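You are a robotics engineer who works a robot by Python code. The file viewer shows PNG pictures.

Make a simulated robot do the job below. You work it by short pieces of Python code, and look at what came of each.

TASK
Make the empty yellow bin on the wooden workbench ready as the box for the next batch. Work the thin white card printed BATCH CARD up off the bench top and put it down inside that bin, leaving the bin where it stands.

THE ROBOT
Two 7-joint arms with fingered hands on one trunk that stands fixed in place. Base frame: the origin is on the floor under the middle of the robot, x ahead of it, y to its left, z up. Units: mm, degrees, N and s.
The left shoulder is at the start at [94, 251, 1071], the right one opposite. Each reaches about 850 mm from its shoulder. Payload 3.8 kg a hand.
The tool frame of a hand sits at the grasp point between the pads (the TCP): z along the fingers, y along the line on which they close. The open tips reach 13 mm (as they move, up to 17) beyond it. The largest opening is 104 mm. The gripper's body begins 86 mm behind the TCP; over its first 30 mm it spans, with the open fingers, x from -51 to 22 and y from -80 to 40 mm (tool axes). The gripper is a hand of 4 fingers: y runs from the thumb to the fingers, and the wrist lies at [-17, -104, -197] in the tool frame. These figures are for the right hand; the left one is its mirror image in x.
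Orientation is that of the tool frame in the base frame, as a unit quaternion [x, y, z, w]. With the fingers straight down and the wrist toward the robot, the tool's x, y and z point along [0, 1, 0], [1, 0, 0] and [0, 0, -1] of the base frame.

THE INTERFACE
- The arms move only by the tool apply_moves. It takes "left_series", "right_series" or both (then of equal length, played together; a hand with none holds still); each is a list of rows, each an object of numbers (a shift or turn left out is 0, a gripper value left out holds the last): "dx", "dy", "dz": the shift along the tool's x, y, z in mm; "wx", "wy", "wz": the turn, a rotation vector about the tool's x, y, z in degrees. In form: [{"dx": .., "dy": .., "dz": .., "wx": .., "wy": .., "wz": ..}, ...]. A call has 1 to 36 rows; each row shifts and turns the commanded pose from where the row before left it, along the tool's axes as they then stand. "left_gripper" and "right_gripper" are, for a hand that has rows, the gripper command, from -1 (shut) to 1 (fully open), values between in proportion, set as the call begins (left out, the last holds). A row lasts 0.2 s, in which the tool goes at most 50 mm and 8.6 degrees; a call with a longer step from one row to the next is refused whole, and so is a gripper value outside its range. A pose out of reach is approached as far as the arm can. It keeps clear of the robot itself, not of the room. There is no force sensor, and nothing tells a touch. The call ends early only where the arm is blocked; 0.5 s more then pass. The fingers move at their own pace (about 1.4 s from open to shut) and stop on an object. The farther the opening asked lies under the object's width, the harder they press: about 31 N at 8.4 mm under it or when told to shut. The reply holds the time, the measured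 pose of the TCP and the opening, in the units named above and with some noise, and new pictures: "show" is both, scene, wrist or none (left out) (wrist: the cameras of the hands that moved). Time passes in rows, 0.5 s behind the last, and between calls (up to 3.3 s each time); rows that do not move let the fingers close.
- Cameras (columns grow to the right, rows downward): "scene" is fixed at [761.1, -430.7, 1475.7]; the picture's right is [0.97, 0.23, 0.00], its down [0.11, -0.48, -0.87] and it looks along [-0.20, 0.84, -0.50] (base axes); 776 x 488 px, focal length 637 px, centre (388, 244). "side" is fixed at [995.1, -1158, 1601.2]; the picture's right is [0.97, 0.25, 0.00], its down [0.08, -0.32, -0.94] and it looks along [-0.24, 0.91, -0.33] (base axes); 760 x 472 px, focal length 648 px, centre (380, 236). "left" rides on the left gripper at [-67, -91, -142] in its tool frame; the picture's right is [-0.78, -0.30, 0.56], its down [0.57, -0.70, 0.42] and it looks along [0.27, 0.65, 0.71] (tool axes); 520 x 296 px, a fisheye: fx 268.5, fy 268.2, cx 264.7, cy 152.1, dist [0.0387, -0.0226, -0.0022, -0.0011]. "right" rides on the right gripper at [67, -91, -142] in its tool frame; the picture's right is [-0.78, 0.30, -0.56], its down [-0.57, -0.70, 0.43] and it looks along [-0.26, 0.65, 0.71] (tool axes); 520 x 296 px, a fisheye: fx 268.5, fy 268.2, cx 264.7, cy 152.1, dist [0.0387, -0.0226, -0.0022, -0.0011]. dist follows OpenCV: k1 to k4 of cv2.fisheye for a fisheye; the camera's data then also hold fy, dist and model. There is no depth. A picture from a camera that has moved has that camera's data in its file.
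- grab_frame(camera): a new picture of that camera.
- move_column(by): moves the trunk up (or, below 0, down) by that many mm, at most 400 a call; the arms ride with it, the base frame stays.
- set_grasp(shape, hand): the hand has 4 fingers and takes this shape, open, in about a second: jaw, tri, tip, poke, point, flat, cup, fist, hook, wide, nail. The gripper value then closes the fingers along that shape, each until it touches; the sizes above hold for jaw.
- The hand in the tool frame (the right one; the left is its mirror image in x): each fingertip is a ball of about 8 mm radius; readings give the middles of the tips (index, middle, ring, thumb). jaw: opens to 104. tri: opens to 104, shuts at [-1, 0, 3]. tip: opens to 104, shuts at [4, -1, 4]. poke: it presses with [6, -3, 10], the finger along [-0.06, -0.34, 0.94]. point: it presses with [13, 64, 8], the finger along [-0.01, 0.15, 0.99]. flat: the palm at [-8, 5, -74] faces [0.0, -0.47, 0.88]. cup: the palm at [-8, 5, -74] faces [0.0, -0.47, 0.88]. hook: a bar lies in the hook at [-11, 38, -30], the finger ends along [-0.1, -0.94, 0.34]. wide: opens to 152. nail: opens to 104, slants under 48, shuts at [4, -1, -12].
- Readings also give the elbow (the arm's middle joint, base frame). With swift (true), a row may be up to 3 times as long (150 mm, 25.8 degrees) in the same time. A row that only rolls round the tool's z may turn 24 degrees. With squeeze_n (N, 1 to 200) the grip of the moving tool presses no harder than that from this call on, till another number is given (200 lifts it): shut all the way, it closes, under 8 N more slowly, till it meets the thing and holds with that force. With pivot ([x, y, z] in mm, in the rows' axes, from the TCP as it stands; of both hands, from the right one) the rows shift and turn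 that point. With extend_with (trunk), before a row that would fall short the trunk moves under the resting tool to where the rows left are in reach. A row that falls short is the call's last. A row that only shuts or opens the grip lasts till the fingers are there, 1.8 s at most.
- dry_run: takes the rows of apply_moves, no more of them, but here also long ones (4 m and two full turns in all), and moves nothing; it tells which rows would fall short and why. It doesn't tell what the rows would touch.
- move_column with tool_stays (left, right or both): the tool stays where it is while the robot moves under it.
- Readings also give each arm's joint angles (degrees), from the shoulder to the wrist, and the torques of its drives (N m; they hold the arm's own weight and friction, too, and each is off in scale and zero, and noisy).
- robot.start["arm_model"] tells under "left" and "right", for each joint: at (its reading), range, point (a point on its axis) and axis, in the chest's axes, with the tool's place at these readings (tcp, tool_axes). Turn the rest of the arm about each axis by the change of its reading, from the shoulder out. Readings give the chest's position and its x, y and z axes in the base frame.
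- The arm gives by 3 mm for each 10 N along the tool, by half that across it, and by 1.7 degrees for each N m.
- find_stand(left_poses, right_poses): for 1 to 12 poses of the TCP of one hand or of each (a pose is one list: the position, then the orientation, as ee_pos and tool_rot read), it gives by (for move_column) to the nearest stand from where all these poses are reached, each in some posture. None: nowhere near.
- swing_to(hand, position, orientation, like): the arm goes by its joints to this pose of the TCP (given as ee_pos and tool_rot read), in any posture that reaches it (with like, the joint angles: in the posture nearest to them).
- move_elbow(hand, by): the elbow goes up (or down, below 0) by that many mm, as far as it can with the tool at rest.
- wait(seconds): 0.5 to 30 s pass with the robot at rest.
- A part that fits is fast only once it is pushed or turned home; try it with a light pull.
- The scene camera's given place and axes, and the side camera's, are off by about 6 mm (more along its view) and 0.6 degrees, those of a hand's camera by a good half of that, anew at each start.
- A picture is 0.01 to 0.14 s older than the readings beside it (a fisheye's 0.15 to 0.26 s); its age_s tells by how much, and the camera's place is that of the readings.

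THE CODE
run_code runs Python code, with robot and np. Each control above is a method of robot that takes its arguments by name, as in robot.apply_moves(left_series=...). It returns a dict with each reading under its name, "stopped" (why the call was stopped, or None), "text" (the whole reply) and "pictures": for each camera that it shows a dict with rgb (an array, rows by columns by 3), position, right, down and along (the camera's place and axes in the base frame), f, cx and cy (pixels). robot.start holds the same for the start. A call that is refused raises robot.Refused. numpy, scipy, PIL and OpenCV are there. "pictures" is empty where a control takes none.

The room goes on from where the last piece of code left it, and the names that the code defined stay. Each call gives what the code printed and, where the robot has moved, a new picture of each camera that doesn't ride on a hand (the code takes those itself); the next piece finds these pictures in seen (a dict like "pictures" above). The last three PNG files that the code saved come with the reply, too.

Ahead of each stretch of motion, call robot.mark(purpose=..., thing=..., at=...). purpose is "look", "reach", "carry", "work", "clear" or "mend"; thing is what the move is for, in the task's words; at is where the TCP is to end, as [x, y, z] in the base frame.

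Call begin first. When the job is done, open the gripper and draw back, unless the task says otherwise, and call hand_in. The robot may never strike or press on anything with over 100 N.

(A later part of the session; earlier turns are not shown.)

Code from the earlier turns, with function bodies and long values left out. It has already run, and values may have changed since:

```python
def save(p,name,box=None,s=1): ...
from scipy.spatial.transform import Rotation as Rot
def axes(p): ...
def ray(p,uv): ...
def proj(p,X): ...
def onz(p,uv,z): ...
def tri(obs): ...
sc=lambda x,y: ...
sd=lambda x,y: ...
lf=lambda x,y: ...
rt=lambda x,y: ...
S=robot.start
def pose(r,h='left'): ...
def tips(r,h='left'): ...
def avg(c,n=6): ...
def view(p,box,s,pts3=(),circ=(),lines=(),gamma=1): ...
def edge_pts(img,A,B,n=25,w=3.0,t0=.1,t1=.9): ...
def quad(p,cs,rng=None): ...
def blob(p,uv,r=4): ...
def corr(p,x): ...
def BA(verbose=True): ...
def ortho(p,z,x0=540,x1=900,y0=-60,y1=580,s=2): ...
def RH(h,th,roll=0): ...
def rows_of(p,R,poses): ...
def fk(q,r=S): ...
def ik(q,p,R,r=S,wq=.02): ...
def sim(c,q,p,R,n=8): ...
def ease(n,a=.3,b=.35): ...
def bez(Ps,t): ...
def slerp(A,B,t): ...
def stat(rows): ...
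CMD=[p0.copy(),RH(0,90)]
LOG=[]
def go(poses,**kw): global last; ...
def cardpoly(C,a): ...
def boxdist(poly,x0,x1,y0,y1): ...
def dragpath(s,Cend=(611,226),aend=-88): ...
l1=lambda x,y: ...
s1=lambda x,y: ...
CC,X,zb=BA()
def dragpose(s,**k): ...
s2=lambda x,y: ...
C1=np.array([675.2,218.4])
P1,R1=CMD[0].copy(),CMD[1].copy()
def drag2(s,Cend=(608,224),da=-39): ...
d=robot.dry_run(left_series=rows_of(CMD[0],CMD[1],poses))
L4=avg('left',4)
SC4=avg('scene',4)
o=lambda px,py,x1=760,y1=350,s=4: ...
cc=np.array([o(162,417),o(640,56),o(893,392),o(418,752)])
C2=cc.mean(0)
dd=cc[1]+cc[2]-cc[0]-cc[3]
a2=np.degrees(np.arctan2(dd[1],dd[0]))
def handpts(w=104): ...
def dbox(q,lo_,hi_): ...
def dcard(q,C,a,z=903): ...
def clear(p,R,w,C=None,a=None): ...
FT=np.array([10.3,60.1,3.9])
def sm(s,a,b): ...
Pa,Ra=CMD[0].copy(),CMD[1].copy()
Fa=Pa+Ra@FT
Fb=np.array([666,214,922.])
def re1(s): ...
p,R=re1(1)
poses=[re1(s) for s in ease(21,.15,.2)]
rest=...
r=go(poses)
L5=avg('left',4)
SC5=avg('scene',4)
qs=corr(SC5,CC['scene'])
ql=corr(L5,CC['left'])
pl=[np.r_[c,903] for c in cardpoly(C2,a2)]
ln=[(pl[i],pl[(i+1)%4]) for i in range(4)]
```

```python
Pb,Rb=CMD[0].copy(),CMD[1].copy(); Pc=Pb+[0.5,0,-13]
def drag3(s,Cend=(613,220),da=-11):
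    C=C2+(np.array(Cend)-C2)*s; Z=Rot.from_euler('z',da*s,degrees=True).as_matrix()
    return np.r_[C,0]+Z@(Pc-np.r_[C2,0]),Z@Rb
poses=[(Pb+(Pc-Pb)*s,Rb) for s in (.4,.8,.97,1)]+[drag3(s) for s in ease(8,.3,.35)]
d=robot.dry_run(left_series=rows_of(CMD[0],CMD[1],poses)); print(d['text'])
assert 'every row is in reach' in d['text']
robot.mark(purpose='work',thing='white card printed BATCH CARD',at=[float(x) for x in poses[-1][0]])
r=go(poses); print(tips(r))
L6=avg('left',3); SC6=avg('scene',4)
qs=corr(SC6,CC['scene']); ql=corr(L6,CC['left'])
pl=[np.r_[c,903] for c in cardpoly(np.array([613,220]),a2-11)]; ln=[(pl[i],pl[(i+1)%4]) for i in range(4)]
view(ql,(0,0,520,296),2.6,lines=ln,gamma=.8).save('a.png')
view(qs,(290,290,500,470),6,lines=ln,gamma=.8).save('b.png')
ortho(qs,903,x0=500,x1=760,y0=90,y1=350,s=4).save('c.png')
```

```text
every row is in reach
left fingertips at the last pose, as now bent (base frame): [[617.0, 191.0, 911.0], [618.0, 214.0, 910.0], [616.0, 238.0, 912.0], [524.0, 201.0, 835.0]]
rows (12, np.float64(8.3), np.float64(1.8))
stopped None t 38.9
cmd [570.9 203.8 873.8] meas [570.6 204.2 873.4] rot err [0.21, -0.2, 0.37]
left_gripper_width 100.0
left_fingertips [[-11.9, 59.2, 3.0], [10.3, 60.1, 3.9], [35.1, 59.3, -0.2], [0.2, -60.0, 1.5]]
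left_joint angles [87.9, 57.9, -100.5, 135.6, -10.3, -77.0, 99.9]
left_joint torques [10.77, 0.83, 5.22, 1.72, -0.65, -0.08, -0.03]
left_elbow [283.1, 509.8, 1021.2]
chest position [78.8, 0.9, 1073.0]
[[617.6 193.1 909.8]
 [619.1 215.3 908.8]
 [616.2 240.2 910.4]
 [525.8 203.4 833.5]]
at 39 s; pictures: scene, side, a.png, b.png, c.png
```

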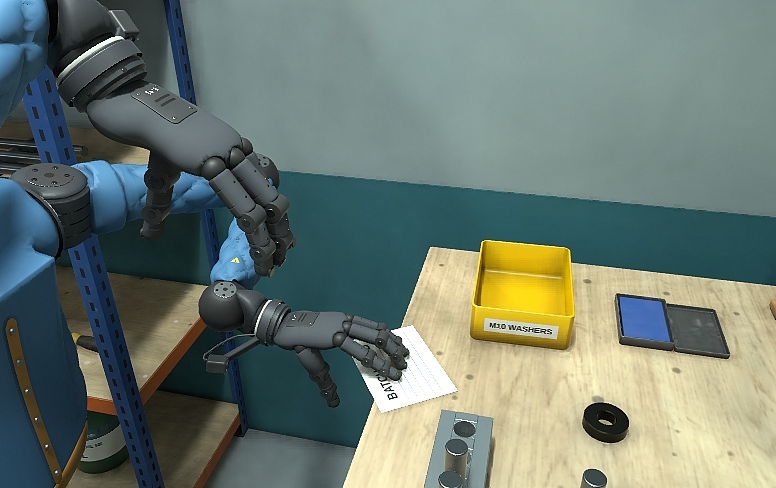

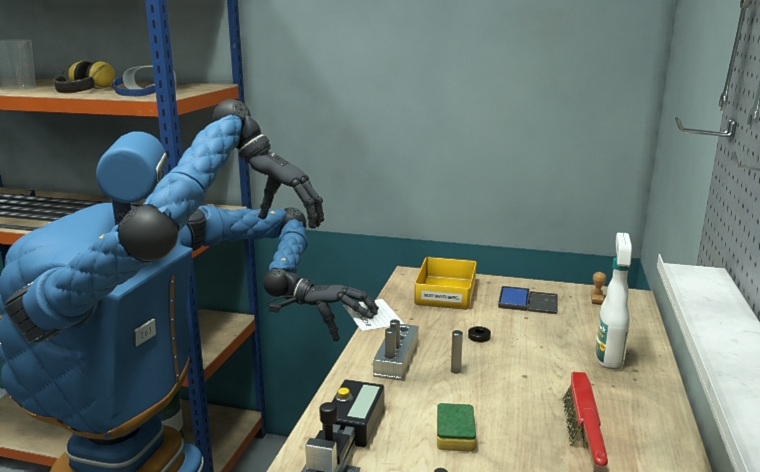

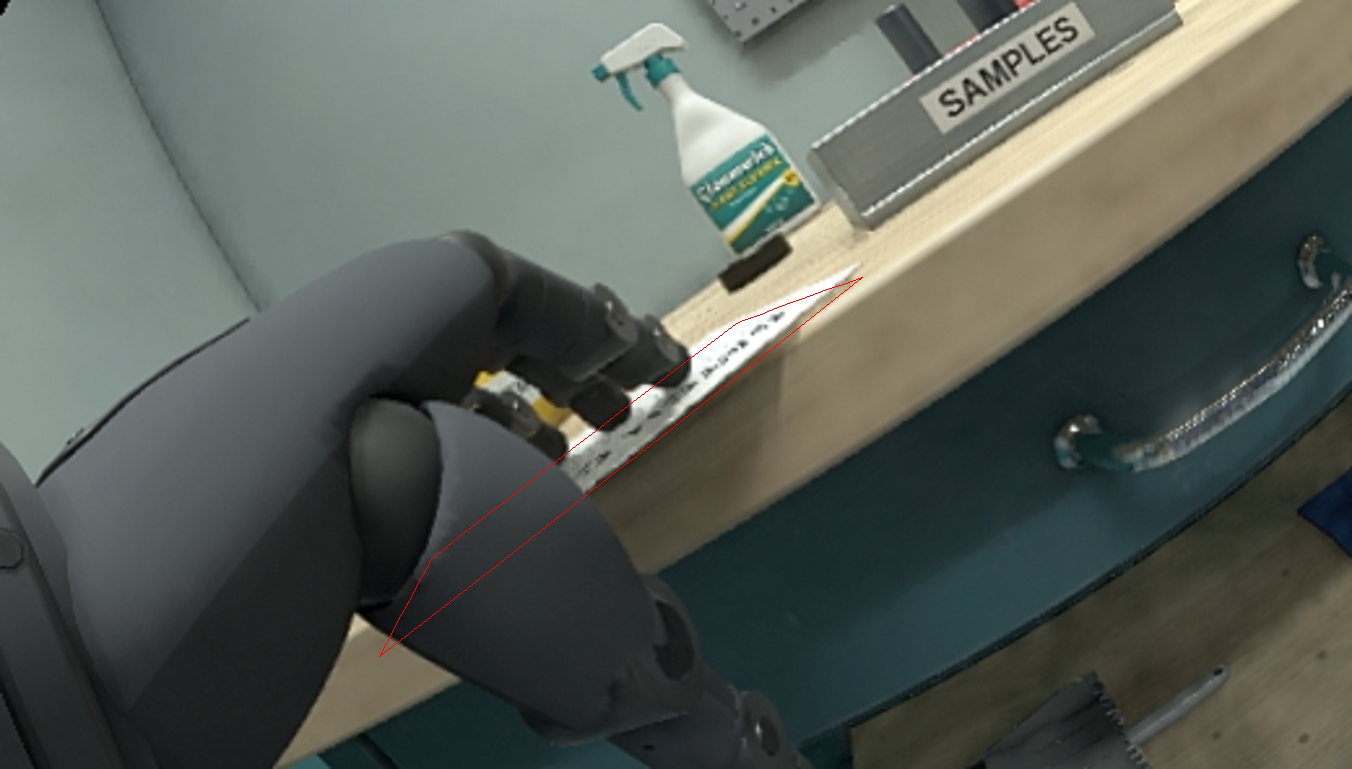

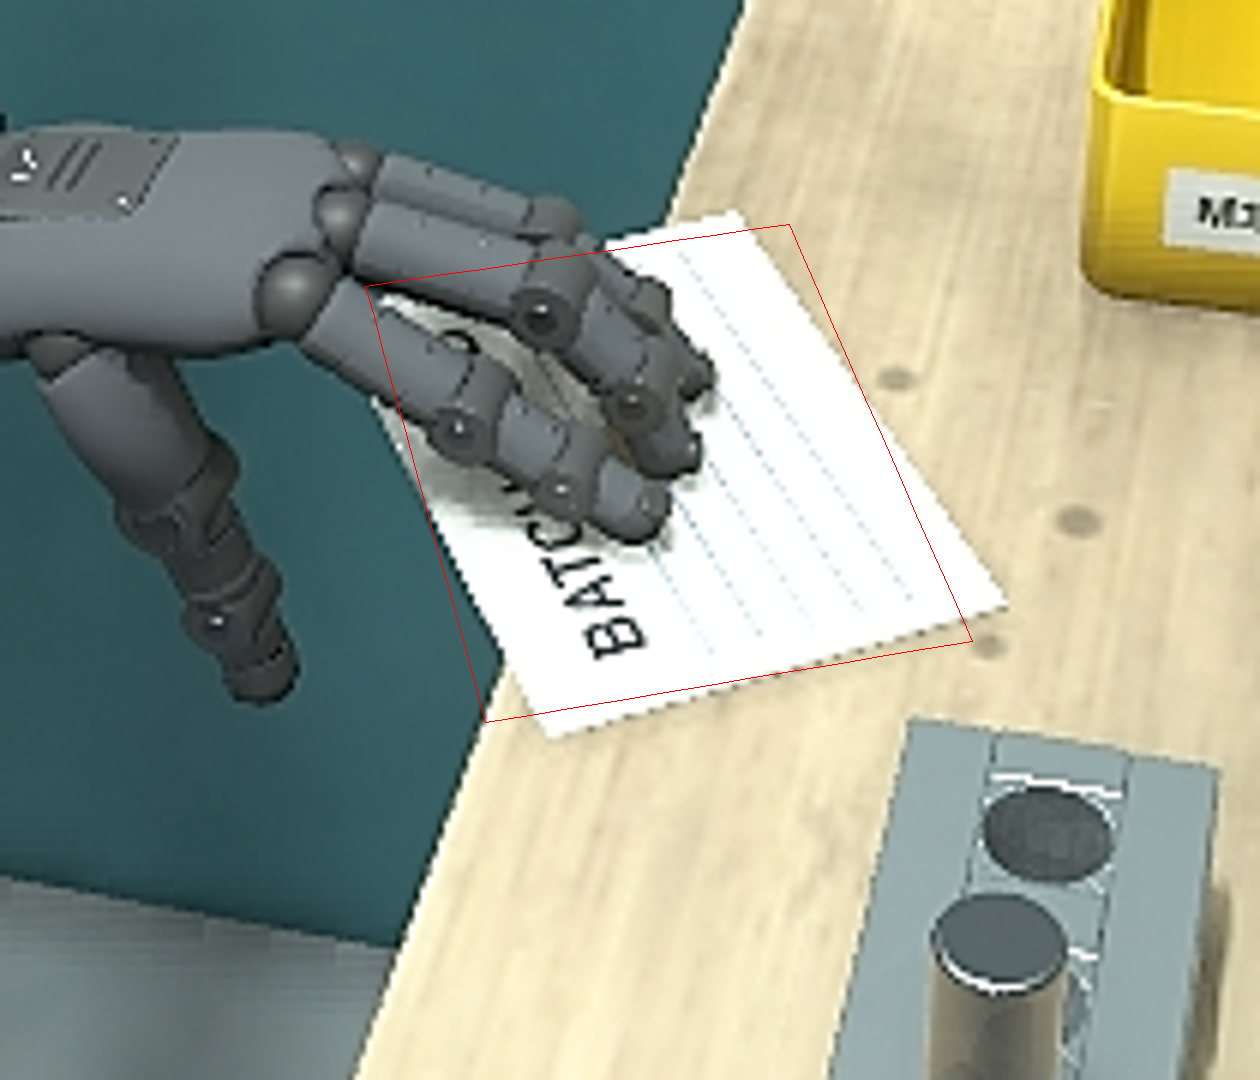

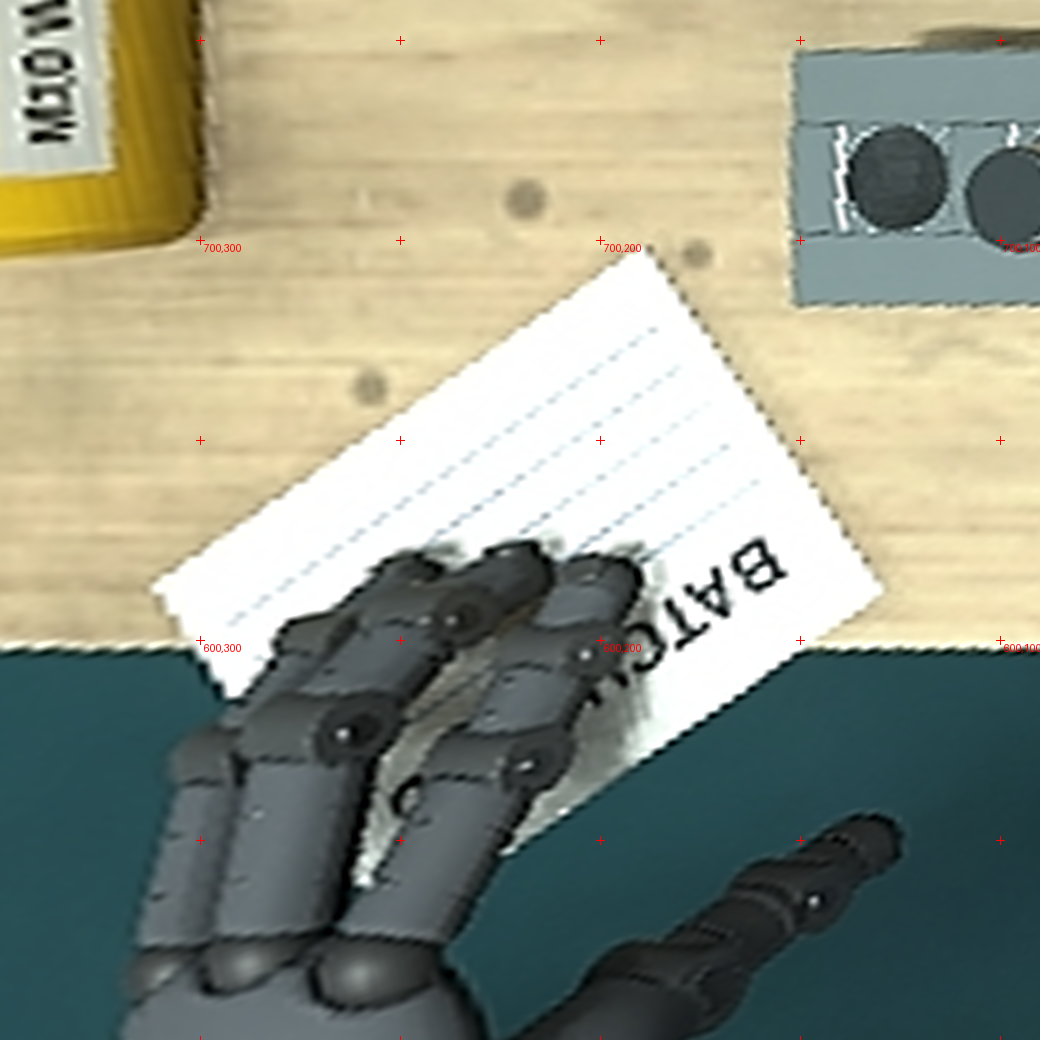

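```python
C3=np.array([613,220.7]); a3=-55.0
u3=np.array([np.cos(np.radians(a3)),np.sin(np.radians(a3))]); v3=np.array([-u3[1],u3[0]])
G=np.r_[C3-29*u3-34.5*v3,905.0]; RG=RH(15,3); print(G)
Pd,Rd=CMD[0].copy(),CMD[1].copy()
def re2(s):
    return bez([Pd,Pd+[0,0,22],G+[-8,-3,0],G],s),slerp(Rd,RG,sm(s*.9+.1,0.08,1.08)/sm(1,0.08,1.08) if s>0 else 0)
for s in np.linspace(0,1,11):
    p,R=re2(s); w=104 if s<.45 else max(26,104-(s-.45)/.35*78)
    print(round(s,1),p,round(w),'mid tip',p+R@[10,w/2+8,4],clear(p,R,w,C3,a3))
A=[re2(s) for s in .45*ease(5,.4,.15)]; B=[re2(.45+.55*s) for s in ease(6,.15,.5)]
print(stat(rows_of(Pd,Rd,A+B)))
# card pose -> tool pose, for the later steps
def cardR(a,tilt):
    u=np.array([np.cos(np.radians(a)),np.sin(np.radians(a)),0]); v=np.array([-u[1],u[0],0])
    return Rot.from_rotvec(-u*np.radians(tilt)).as_matrix()@np.column_stack([u,v,[0,0,1]])
Rc=cardR(a3,0); relR=Rc.T@RG; relp=Rc.T@(G-np.r_[C3,905]); print(relp,cardR(-88,45)[:,1])
def toolfor(c,a,tilt): Rc=cardR(a,tilt); return np.array(c)+Rc@relp,Rc@relR
rest=[(G+[0,0,30],RG),toolfor((640,280,1030),-65,12),toolfor((770,395,1030),-88,42),toolfor((790,395,943),-88,45)]
print(robot.dry_run(left_series=rows_of(Pd,Rd,A+B+rest))['text'])
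sim([A[-1],B[-1]]+rest,np.array(r['left_joint angles']),Pd,Rd)
```

```text
[568.1 224.7 905. ]
0.0 [570.9 203.8 873.8] 104 mid tip [619.7 214.4 908.9] {'card': 35, 'bench_f': -1, 'card_f': -2}
0.1 [570.6 204.3 880. ] 104 mid tip [618.3 215.2 916.5] {'card': 39, 'bench_f': 6, 'card_f': 5}
0.2 [569.9 205.7 885.5] 104 mid tip [615.1 217.1 924.8] {'bench_f': 15, 'card_f': 14}
0.3 [568.8 207.7 890.2] 104 mid tip [610.3 219.8 933.2] {'bench_f': 23, 'card_f': 22}
0.4 [567.6 210.3 894.3] 104 mid tip [604.2 223.  941.4] {'bench_f': 31, 'card_f': 30}
0.5 [566.5 213.1 897.7] 93 mid tip [594.6 225.9 943.7] {'card': 38, 'bench_f': 34, 'card_f': 33}
0.6 [565.6 216.  900.4] 71 mid tip [583.8 228.4 939.2] {'bench': 35, 'card': 30, 'bench_f': 30, 'card_f': 28}
0.7 [565.2 218.8 902.4] 48 mid tip [575.7 230.6 932.4] {'bench': 28, 'card': 21, 'bench_f': 27, 'card_f': 21}
0.8 [565.3 221.3 903.9] 26 mid tip [570.7 232.6 923.9] {'bench': 22, 'card': 11, 'bench_f': 22, 'card_f': 13}
0.9 [566.2 223.4 904.7] 26 mid tip [569.8 234.5 925.2] {'bench': 20, 'card': 10, 'bench_f': 23, 'card_f': 14}
1.0 [568.1 224.7 905. ] 26 mid tip [570.4 235.6 925.8] {'bench': 17, 'card': 10, 'bench_f': 23, 'card_f': 15}
(11, np.float64(6.2), np.float64(8.1))
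[-29.  -34.5   0. ] [ 0.7  0.  -0.7]
every row is in reach
left fingertips at the last pose, as now bent (base frame): [[806.0, 410.0, 1008.0], [813.0, 431.0, 1003.0], [815.0, 455.0, 1000.0], [719.0, 421.0, 927.0]]
[567.1 211.7 896.1] q [  80.5   53.7 -103.4  133.1  -35.9  -90.5  102.5] e 0.0 elbow [290.5 492.5 989.1] wrist [344.3 209.1 909.7]
[568.1 224.7 905. ] q [  72.3   43.6 -107.4  114.8  -67.7 -108.   105.2] e 0.0 elbow [309.7 451.5 941. ] wrist [368.9 188.6 811.1]
[568.1 224.7 935. ] q [  74.3   45.5 -105.2  119.3  -66.3 -106.3  101.9] e 0.0 elbow [308.7 459.6 952.6] wrist [368.9 188.6 841. ]
[ 597.2  292.  1037.2] q [ 89.2  68.7 -95.5 132.9 -40.5 -77.9 109.9] e 0.0 elbow [ 233.8  539.3 1038.6] wrist [380.7 284.6 983.5]
[ 743.4  423.1 1053.1] q [ 127.8   64.6 -122.1   79.5    6.2    3.4  109.1] e 0.1 elbow [ 244.2  530.1 1129.3] wrist [ 541.   500.8 1106.1]
[764.6 423.1 967.4] q [ 104.9   61.9 -103.2   72.     6.4    5.1  101.7] e 0.0 elbow [ 270.2  520.5 1075.8] wrist [ 565.3  501.  1031. ]
at 39 s; pictures: scene, side
```

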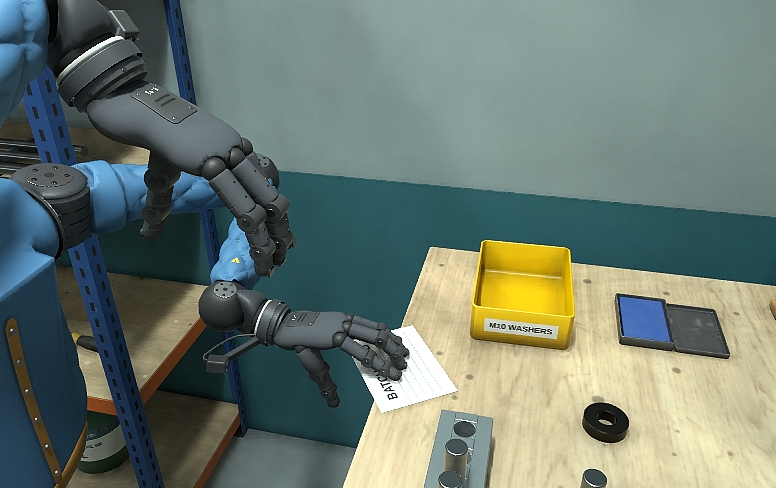

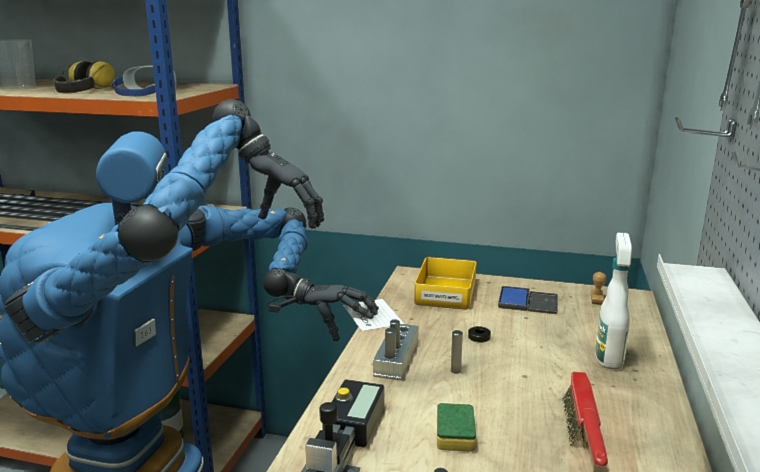

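```python
RG=RH(13,3)
A=[re2(s) for s in .45*ease(5,.4,.15)]; B=[re2(.45+.55*s) for s in ease(6,.15,.5)]
robot.mark(purpose='reach',thing='white card printed BATCH CARD',at=[float(x) for x in G])
r=go(A)
assert r['stopped'] is None and tips(r)[:3,2].min()>925
r=go(B,left_gripper=28/52-1); print(tips(r))
L7=avg('left',3); SC7=avg('scene',4)
qs=corr(SC7,CC['scene']); ql=corr(L7,CC['left'])
pl=[np.r_[c,903] for c in cardpoly(C3,a3)]; ln=[(pl[i],pl[(i+1)%4]) for i in range(4)]
view(ql,(0,0,520,296),2.6,lines=ln,circ=[(t,8) for t in tips(r)],gamma=.8).save('a.png')
view(qs,(270,290,480,470),6,lines=ln,circ=[(t,8) for t in tips(r)],gamma=.8).save('b.png')
```

```text
rows (5, np.float64(6.2), np.float64(6.4))
stopped None t 41.1
cmd [567.1 211.7 896.1] meas [566.4 210.8 896. ] rot err [-0.21, -0.04, -0.09]
left_gripper_width 99.9
left_fingertips [[-11.9, 59.2, 3.0], [10.3, 60.1, 3.9], [35.1, 59.3, -0.2], [0.2, -60.0, 1.5]]
left_joint angles [81.5, 53.9, -104.3, 134.6, -36.0, -90.9, 102.6]
left_joint torques [12.12, 1.23, 6.04, 2.32, -1.05, -0.05, 0.01]
left_elbow [294.2, 494.6, 991.3]
chest position [79.0, 0.9, 1073.0]
rows (6, np.float64(4.6), np.float64(8.0))
stopped None t 42.7
cmd [568.1 224.7 905. ] meas [567.1 222.8 905.8] rot err [-0.25, 0.09, -0.01]
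left_gripper_width 31.4
left_fingertips [[-8.8, 19.8, 4.1], [10.8, 22.4, 3.5], [30.6, 22.2, -0.7], [0.2, -25.0, 3.1]]
left_joint angles [66.4, 45.7, -100.4, 116.7, -71.6, -102.7, 103.8]
left_joint torques [11.99, 2.86, 5.29, 3.08, -0.85, -0.08, 0.07]
left_elbow [292.7, 461.6, 926.2]
chest position [78.8, 0.8, 1073.5]
[[574.1 215.5 925.4]
 [569.3 234.5 927.9]
 [560.7 252.8 927.9]
 [568.8 223.3 880.7]]
at 43 s; pictures: scene, side, a.png, b.png
```

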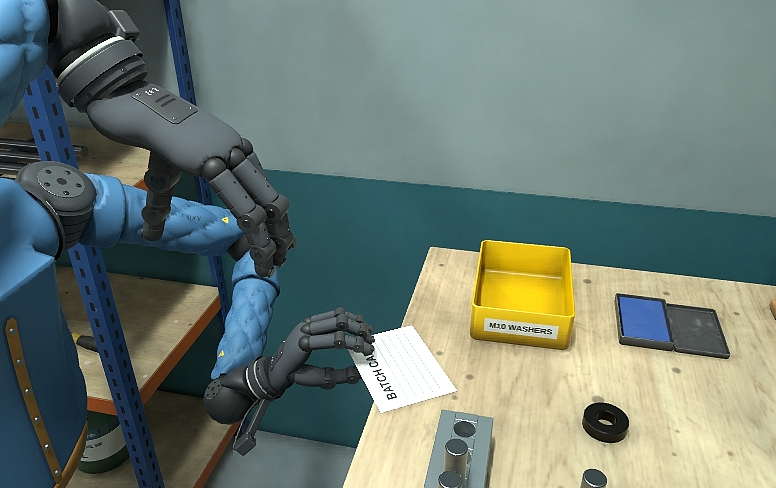

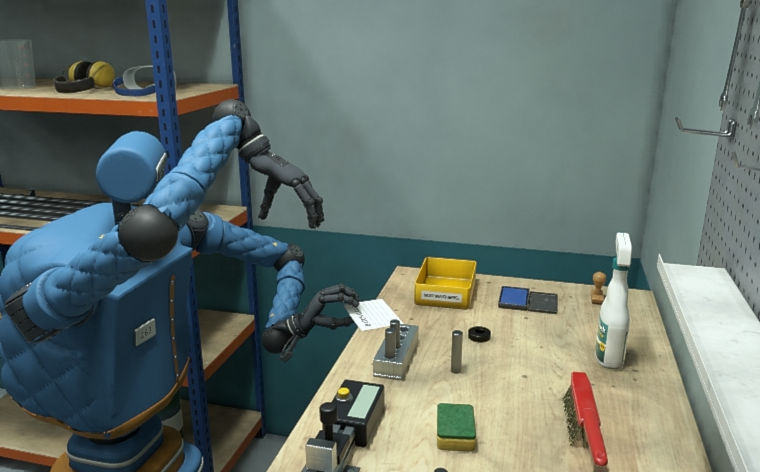

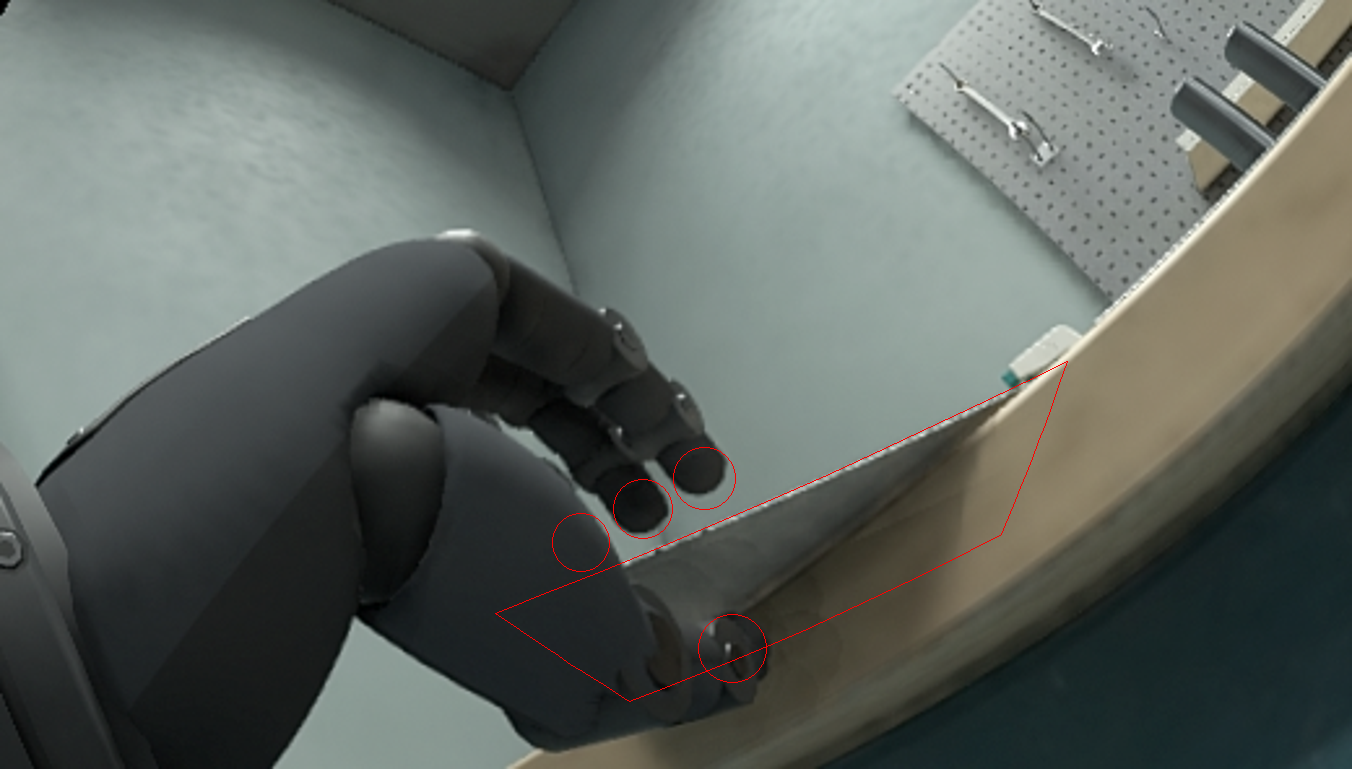

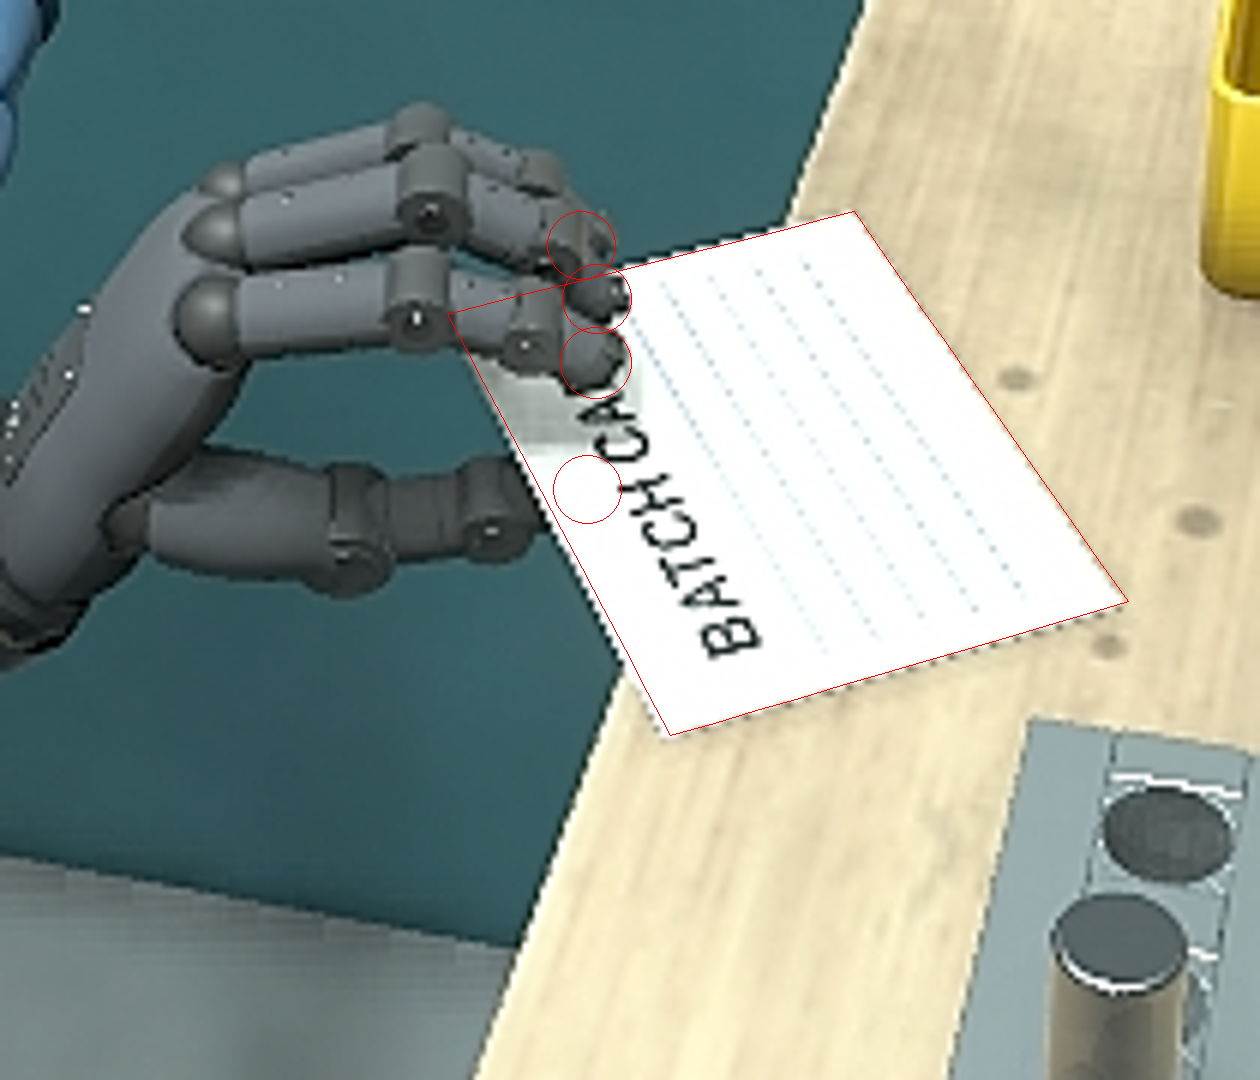

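```python
G2=CMD[0]+[0,0,-1.5]
robot.mark(purpose='reach',thing='white card printed BATCH CARD',at=[float(x) for x in G2])
r=go([(G2,RG)]*4,left_gripper=-1,squeeze_n=12); print(tips(r))
L8=avg('left',3); SC8=avg('scene',4)
qs=corr(SC8,CC['scene']); ql=corr(L8,CC['left'])
view(ql,(0,0,520,296),2.6,lines=ln,gamma=.7).save('a.png')
view(qs,(270,290,480,470),6,lines=ln,gamma=.8).save('b.png')
```

```text
rows (4, np.float64(1.5), np.float64(0.0))
stopped None t 44.0
cmd [568.1 224.7 903.5] meas [567.5 222.6 903.8] rot err [-0.38, 0.3, 0.11]
left_gripper_width 0.0
left_fingertips [[-6.7, 5.8, 4.5], [10.4, 6.2, 4.2], [29.9, 5.2, 0.9], [0.5, -10.8, 3.6]]
left_joint angles [64.6, 45.8, -98.4, 116.4, -72.4, -101.5, 103.7]
left_joint torques [12.18, 2.56, 5.22, 3.23, -0.9, -0.16, -0.03]
left_elbow [286.8, 464.8, 921.9]
chest position [77.6, 0.1, 1074.4]
[[573.7 217.2 909.4]
 [569.6 233.8 909.7]
 [561.9 252.  908.8]
 [570.3 223.7 892.8]]
at 44 s; pictures: scene, side, a.png, b.png
```

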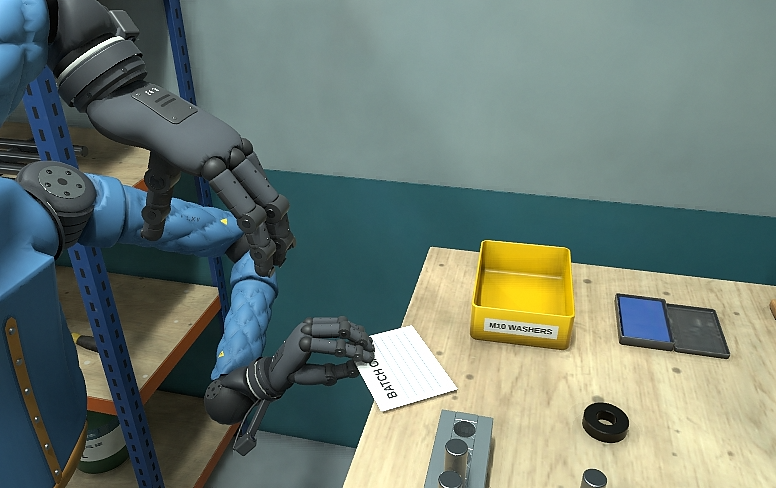

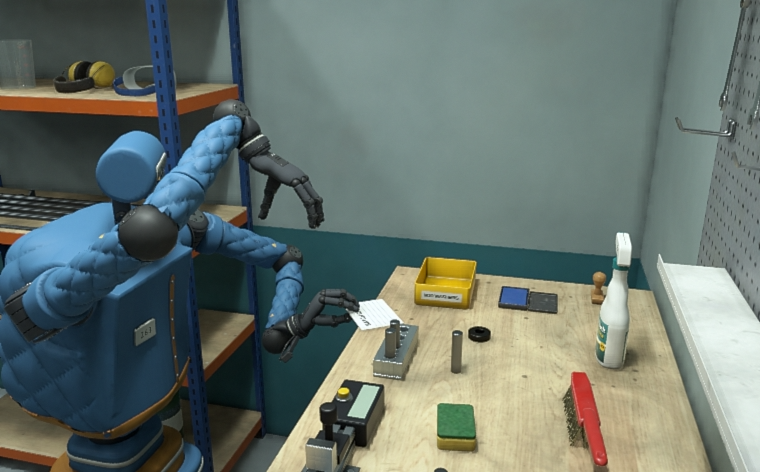

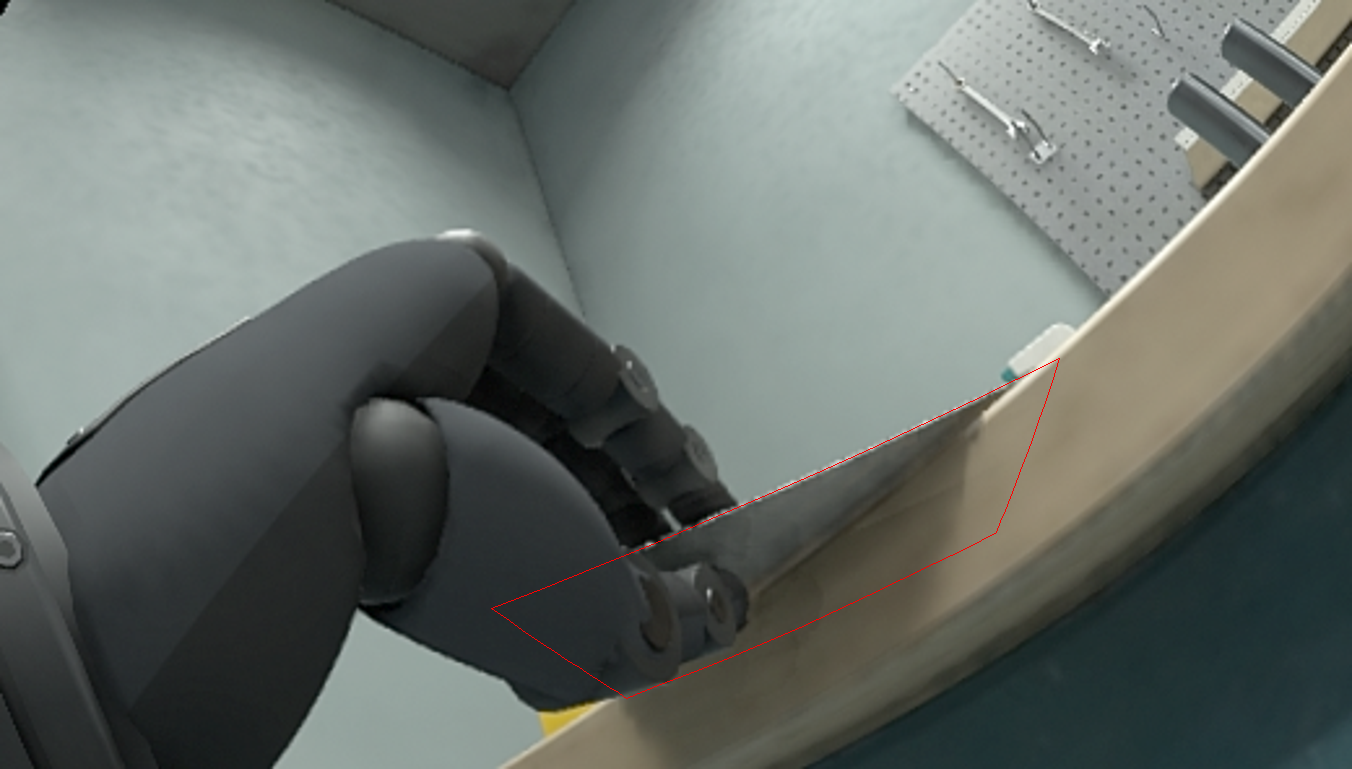

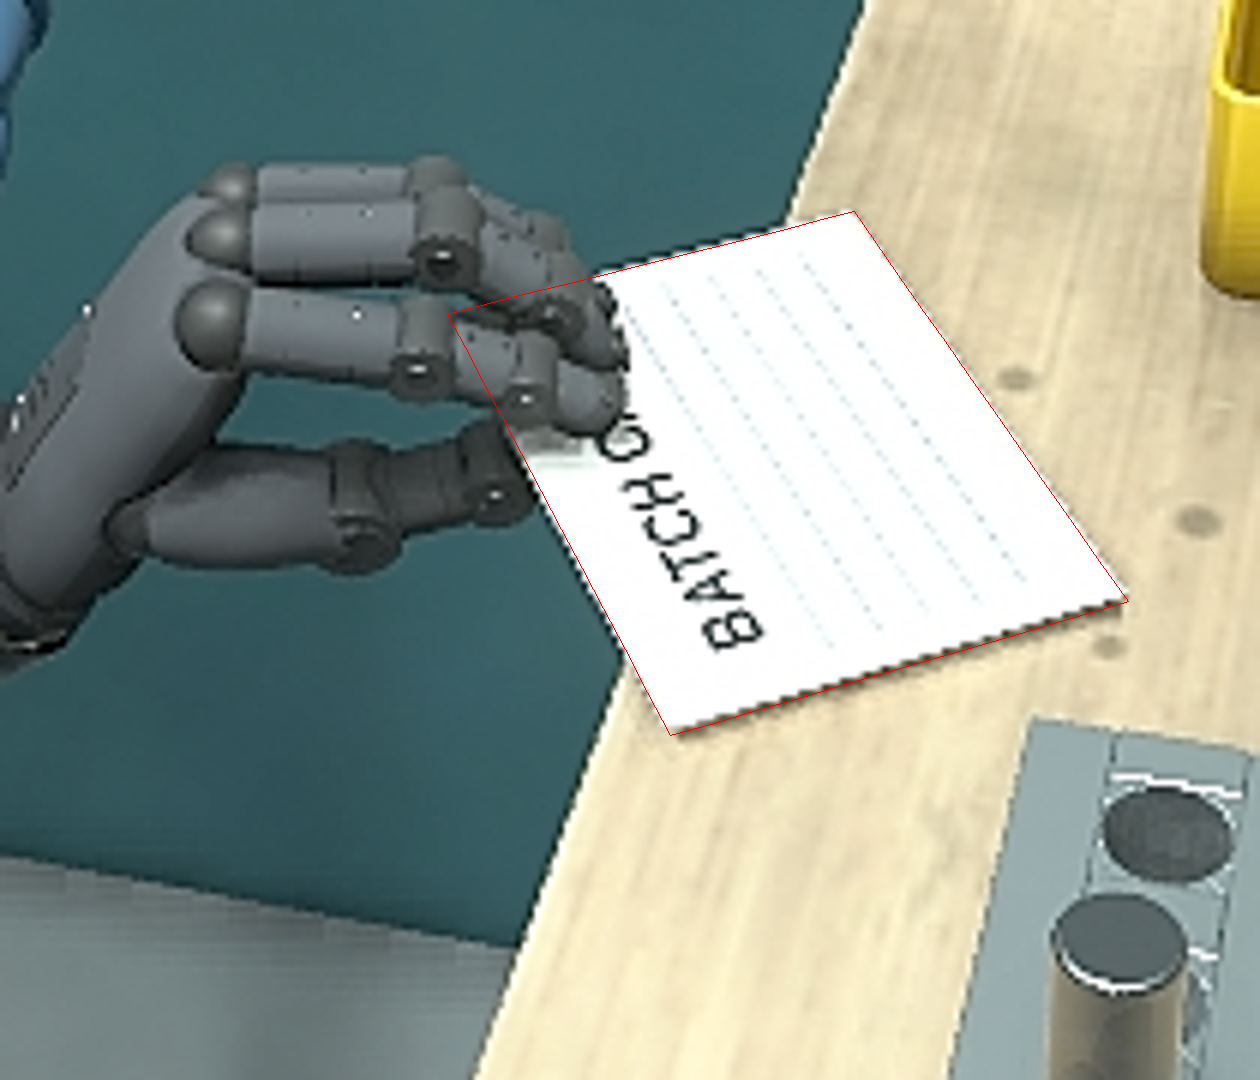

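```python
Pe=CMD[0].copy(); Pf=Pe+[8,8,60]; Rf=RH(11,7)
poses=[(bez([Pe,Pe+[0,0,30],Pf],s),slerp(RG,Rf,s*s)) for s in ease(5,.5,.3)]
for p,R in poses: print(p,clear(p,R,0))
robot.mark(purpose='carry',thing='white card printed BATCH CARD',at=[768,424,968])
r=go(poses); print(tips(r))
L9=avg('left',3); SC9=avg('scene',4); SD9=avg('side',4)
pg,Rg=pose(LOG[-2]); CT=[Rg.T@(np.r_[c,901.5]-pg) for c in cardpoly(C3,a3)]
p,R=pose(r); pl=[p+R@c for c in CT]; ln=[(pl[i],pl[(i+1)%4]) for i in range(4)]
view(corr(L9,CC['left']),(0,0,520,296),2.6,lines=ln,gamma=.7).save('a.png')
view(corr(SC9,CC['scene']),(290,240,500,420),6,lines=ln,gamma=.8).save('b.png')
view(corr(SD9,CC['side']),(310,250,440,350),9,lines=ln,gamma=.8).save('c.png')
```

```text
[568.2 224.7 908.6] {'bench': 16, 'bench_f': 18}
[568.9 225.4 922.1] {'bench': 18, 'bench_f': 27}
[570.9 227.4 938.9] {'bench': 28}
[574.1 230.7 955.4] {}
[576.1 232.7 963.5] {}
rows (5, np.float64(17.1), np.float64(1.8))
stopped None t 45.6
cmd [576.1 232.7 963.5] meas [575.3 231.3 963.7] rot err [0.03, 0.09, -0.02]
left_gripper_width 0.0
left_fingertips [[-6.7, 5.8, 4.5], [10.9, 5.0, 3.2], [30.5, 2.9, -0.2], [0.2, -9.0, 2.1]]
left_joint angles [67.0, 52.2, -89.7, 127.2, -63.4, -92.7, 98.0]
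left_joint torques [11.01, 2.31, 5.61, 3.25, -1.09, -0.13, -0.07]
left_elbow [275.8, 488.7, 950.5]
chest position [77.6, 0.2, 1074.4]
[[581.7 225.7 968.9]
 [576.9 242.7 968.3]
 [569.6 261.3 966.6]
 [576.2 231.7 954.5]]
at 46 s; pictures: scene, side, a.png, b.png, c.png
```

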